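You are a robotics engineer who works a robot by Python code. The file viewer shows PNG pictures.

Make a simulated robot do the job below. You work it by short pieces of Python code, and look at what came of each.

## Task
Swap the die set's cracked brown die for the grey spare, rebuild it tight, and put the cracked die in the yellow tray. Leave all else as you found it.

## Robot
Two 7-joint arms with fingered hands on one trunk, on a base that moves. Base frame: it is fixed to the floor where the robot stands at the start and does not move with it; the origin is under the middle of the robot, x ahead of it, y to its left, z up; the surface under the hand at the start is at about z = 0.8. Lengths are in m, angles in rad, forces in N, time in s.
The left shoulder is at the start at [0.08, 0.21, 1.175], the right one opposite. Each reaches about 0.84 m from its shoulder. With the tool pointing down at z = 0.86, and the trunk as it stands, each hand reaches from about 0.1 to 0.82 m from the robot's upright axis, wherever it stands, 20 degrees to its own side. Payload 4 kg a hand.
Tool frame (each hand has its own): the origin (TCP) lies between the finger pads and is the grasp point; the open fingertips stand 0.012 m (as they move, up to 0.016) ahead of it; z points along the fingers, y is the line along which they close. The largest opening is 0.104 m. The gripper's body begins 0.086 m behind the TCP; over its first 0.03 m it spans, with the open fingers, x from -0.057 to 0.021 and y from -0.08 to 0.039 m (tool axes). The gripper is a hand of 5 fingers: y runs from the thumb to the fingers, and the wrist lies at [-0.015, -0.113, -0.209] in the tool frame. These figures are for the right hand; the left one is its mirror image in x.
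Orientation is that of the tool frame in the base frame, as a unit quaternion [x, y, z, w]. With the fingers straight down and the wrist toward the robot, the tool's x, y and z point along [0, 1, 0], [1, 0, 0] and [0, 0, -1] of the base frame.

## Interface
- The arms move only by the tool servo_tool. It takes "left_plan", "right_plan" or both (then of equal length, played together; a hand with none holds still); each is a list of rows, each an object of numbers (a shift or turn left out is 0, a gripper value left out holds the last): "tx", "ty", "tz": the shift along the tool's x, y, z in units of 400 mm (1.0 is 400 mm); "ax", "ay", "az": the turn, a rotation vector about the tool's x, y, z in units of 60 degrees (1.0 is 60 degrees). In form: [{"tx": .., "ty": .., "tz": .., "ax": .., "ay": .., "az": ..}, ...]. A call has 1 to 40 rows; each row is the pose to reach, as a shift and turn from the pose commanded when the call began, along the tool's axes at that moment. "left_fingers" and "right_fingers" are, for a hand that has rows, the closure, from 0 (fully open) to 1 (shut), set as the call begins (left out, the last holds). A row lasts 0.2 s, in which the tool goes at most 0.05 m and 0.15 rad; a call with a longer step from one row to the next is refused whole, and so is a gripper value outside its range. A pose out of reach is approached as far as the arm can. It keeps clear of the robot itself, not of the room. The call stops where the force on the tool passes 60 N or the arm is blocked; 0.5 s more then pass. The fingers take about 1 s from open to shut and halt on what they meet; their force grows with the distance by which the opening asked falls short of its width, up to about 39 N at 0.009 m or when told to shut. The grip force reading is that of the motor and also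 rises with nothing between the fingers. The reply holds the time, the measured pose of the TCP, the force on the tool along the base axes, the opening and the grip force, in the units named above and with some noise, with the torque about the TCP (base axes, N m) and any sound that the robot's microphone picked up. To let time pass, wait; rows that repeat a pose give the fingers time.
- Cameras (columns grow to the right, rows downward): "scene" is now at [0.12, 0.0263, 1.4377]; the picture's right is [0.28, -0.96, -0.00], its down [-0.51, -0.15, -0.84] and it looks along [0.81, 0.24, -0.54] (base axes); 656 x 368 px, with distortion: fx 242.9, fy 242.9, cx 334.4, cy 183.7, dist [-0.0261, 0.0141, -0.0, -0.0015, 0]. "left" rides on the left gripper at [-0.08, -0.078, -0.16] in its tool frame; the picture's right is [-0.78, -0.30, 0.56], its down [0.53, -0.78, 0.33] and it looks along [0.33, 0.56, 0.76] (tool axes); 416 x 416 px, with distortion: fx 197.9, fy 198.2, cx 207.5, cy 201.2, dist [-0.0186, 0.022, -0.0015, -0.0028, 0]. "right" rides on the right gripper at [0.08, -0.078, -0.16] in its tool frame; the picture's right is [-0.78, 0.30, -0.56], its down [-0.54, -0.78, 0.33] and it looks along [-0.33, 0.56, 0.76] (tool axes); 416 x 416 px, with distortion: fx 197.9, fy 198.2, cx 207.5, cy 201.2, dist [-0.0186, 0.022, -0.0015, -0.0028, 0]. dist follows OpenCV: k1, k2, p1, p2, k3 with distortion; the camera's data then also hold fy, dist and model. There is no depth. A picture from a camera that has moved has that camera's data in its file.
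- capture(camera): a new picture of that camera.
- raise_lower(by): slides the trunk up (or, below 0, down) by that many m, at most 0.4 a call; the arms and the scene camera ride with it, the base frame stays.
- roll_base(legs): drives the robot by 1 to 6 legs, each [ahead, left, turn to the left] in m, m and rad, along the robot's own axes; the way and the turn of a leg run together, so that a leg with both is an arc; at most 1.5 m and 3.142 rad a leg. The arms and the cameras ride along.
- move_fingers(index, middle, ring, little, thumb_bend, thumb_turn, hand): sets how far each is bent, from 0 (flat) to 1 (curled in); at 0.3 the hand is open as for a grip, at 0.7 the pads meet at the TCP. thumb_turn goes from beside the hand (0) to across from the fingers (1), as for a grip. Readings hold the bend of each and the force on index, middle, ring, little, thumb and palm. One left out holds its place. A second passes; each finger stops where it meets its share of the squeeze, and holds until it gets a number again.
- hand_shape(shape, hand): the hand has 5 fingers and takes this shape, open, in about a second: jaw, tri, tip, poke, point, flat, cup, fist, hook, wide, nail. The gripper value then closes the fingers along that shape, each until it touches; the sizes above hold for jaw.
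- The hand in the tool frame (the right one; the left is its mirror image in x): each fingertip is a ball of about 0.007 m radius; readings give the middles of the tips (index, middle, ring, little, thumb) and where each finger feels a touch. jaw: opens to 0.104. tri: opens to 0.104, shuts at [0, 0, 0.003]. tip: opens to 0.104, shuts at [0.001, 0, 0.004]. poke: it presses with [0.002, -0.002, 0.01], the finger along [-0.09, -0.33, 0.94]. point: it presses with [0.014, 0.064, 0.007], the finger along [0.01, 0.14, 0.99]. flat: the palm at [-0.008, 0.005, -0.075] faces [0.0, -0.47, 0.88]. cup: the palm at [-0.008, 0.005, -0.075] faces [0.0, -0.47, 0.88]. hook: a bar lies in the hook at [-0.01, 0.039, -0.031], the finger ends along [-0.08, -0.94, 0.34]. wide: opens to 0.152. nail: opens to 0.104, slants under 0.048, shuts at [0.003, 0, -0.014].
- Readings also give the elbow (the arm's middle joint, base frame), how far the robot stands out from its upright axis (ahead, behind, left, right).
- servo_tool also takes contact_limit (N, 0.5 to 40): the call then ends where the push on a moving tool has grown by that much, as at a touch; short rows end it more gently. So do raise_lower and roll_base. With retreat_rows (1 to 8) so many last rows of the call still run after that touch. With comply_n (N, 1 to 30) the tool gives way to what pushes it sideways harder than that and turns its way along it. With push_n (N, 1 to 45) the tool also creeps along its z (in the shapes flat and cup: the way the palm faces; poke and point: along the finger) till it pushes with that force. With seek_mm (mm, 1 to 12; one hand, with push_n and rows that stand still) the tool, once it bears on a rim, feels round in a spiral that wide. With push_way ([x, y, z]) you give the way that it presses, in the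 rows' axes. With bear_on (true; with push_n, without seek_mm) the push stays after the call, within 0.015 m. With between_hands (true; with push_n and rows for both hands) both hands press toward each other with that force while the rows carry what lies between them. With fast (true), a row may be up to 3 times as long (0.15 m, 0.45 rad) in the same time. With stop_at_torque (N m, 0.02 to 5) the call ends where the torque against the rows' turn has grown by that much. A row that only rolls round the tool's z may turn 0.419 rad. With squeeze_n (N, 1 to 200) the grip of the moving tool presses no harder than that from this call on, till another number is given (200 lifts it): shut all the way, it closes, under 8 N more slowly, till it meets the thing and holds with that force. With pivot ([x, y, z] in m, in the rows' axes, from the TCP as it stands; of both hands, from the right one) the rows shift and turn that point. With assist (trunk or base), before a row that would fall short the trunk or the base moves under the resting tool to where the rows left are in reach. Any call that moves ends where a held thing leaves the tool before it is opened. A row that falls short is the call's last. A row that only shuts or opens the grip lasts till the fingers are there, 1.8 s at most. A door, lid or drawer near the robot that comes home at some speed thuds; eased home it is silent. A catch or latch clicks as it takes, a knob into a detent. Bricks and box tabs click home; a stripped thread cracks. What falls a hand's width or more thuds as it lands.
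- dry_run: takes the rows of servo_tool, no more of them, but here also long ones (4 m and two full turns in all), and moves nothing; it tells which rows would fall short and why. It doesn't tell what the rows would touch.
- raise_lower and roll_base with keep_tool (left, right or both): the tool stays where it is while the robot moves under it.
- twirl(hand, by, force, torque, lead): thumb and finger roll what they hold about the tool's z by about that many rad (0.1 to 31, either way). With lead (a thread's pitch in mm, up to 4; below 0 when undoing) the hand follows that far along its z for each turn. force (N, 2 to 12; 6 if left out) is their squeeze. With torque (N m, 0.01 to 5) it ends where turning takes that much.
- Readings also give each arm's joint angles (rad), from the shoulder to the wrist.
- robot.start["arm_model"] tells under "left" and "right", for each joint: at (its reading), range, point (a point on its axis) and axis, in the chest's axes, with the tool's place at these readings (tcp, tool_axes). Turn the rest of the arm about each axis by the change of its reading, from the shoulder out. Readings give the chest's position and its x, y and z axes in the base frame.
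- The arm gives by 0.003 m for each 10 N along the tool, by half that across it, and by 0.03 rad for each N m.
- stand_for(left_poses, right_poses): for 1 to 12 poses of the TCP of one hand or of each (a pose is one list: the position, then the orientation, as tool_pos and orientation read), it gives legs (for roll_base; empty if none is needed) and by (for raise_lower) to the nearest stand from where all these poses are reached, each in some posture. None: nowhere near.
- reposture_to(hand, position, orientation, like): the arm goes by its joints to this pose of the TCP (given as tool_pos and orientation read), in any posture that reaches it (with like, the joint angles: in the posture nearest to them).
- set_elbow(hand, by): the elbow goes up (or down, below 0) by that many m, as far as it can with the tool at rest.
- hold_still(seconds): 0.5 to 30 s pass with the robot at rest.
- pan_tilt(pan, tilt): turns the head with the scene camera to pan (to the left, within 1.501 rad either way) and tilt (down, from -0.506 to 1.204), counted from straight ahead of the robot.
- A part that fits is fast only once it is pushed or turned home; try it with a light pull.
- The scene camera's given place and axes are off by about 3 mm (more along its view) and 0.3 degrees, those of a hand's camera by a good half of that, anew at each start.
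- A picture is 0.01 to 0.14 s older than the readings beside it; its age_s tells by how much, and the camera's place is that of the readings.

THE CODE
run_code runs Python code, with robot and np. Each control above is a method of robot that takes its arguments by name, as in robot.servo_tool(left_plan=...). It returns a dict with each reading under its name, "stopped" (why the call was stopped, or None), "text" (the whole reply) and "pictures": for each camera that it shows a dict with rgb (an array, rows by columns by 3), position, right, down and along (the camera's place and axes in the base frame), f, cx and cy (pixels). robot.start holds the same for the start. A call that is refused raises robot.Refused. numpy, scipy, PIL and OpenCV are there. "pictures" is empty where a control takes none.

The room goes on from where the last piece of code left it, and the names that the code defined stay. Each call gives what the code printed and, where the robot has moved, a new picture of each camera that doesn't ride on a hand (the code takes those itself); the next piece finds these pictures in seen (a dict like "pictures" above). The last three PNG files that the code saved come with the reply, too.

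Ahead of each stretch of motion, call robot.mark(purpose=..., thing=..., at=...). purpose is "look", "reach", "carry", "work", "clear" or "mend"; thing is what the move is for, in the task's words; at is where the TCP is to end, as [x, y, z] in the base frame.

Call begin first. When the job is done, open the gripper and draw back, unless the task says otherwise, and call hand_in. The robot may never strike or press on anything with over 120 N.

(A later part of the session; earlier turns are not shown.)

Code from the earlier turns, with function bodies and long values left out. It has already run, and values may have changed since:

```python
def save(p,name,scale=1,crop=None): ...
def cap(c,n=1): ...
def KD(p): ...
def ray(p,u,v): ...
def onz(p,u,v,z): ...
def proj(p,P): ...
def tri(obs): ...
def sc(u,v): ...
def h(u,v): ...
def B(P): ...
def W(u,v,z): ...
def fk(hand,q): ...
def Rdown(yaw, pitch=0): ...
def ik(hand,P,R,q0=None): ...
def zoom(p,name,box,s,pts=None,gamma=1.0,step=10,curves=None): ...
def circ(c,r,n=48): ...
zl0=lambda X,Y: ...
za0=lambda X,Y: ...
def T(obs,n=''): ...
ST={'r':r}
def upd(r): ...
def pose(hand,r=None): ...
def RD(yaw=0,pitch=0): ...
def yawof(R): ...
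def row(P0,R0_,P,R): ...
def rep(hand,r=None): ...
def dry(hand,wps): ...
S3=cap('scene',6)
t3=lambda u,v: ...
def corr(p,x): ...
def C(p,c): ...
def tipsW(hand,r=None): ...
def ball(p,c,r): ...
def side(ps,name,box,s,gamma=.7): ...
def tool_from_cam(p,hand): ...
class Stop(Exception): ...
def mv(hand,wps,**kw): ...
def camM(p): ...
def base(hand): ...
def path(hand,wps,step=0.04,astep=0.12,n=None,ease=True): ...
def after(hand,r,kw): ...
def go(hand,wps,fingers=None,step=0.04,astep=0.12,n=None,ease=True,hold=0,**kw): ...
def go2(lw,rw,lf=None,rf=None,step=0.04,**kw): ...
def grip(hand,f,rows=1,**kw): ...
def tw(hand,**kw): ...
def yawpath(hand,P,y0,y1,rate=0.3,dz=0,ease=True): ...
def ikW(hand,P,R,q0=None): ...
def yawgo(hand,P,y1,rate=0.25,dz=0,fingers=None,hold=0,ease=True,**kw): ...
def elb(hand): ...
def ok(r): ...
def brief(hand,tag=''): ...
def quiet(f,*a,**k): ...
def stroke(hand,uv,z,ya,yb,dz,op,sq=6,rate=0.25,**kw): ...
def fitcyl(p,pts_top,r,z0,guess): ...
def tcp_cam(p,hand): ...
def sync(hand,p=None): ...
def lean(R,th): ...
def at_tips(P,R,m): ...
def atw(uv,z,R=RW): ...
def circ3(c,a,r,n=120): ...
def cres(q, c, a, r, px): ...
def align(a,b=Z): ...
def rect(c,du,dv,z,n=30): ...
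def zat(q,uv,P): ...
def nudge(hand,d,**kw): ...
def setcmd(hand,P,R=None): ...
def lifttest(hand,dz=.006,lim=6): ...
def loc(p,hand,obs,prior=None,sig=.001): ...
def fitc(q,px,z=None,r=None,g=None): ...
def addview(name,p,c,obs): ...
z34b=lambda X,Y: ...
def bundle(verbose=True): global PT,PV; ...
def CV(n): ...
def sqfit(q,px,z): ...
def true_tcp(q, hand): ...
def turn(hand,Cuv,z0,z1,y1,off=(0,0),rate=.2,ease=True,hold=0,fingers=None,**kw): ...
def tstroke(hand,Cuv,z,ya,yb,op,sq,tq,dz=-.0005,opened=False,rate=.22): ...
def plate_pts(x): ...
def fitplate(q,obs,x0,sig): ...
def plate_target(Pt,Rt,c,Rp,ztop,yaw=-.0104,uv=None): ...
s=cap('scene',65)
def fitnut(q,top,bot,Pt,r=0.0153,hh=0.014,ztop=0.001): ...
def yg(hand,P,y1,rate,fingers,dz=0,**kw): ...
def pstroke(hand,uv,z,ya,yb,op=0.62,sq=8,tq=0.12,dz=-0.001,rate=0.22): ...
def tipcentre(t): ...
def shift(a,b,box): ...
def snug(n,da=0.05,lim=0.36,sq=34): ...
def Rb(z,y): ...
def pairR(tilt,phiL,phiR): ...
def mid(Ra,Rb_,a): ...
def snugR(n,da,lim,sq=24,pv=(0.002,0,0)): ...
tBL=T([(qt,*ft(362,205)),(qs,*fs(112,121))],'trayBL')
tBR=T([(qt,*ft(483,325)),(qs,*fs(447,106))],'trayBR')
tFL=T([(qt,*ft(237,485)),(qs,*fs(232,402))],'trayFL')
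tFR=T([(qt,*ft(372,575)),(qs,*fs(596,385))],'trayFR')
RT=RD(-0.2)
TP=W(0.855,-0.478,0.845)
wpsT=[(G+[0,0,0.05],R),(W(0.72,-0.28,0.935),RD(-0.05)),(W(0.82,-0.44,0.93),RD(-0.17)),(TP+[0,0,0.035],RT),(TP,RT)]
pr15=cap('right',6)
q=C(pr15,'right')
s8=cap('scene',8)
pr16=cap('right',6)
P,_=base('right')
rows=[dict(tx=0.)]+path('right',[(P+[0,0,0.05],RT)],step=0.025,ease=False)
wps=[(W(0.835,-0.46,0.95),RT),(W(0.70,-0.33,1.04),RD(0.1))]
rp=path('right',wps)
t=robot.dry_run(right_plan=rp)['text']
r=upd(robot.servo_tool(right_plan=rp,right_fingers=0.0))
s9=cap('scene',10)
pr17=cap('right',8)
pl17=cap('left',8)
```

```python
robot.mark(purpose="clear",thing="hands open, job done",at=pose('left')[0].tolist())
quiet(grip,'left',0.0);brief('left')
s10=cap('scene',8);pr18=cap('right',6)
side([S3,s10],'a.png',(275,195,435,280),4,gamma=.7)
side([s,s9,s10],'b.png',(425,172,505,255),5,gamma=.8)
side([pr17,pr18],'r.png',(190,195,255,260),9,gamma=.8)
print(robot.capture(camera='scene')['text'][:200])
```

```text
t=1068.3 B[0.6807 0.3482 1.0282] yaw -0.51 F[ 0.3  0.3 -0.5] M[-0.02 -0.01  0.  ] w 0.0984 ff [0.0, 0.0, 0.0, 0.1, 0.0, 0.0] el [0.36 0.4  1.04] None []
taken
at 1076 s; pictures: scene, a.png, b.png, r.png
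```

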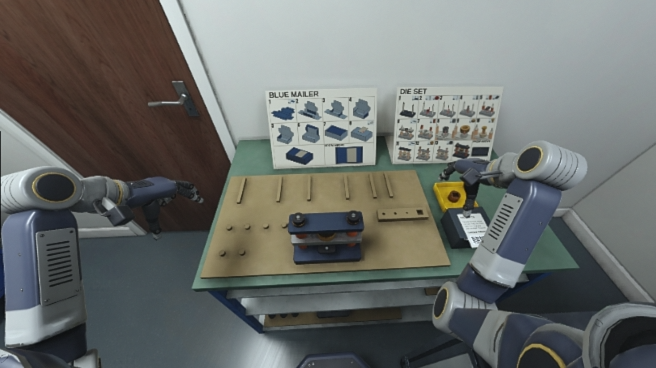

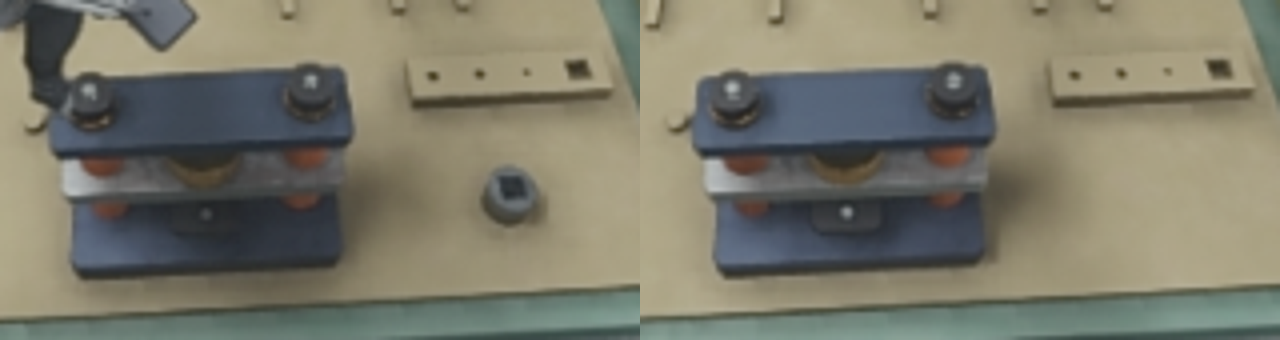

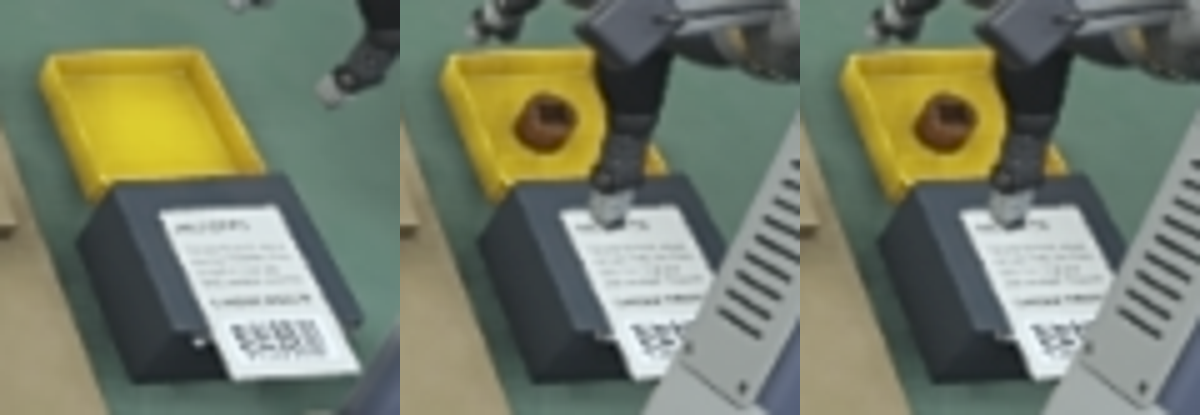

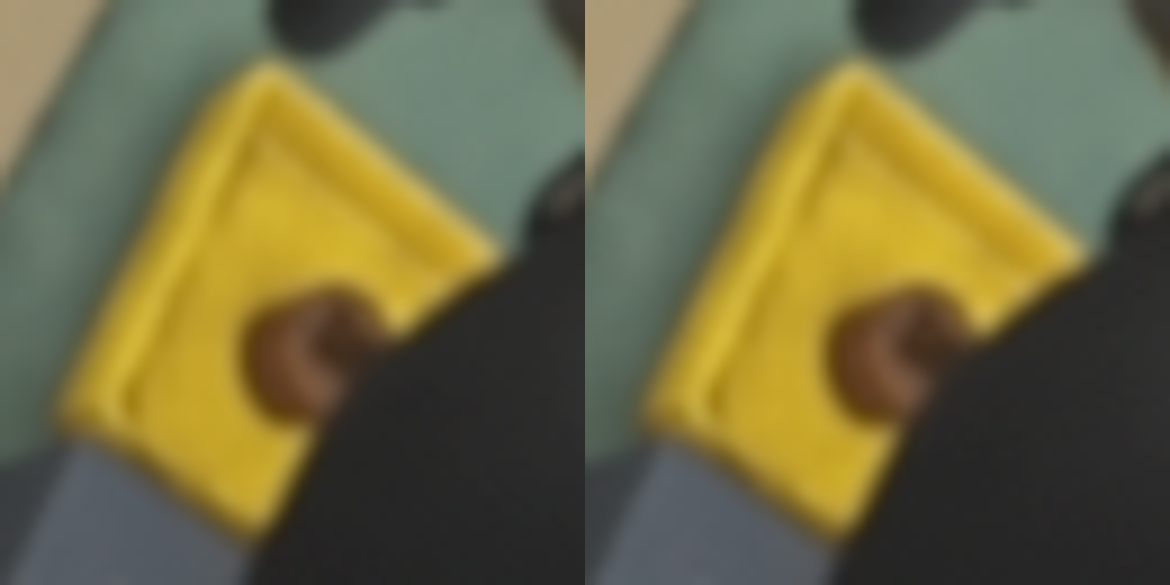

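Request:
hand_in()

```text
Handed in.
```

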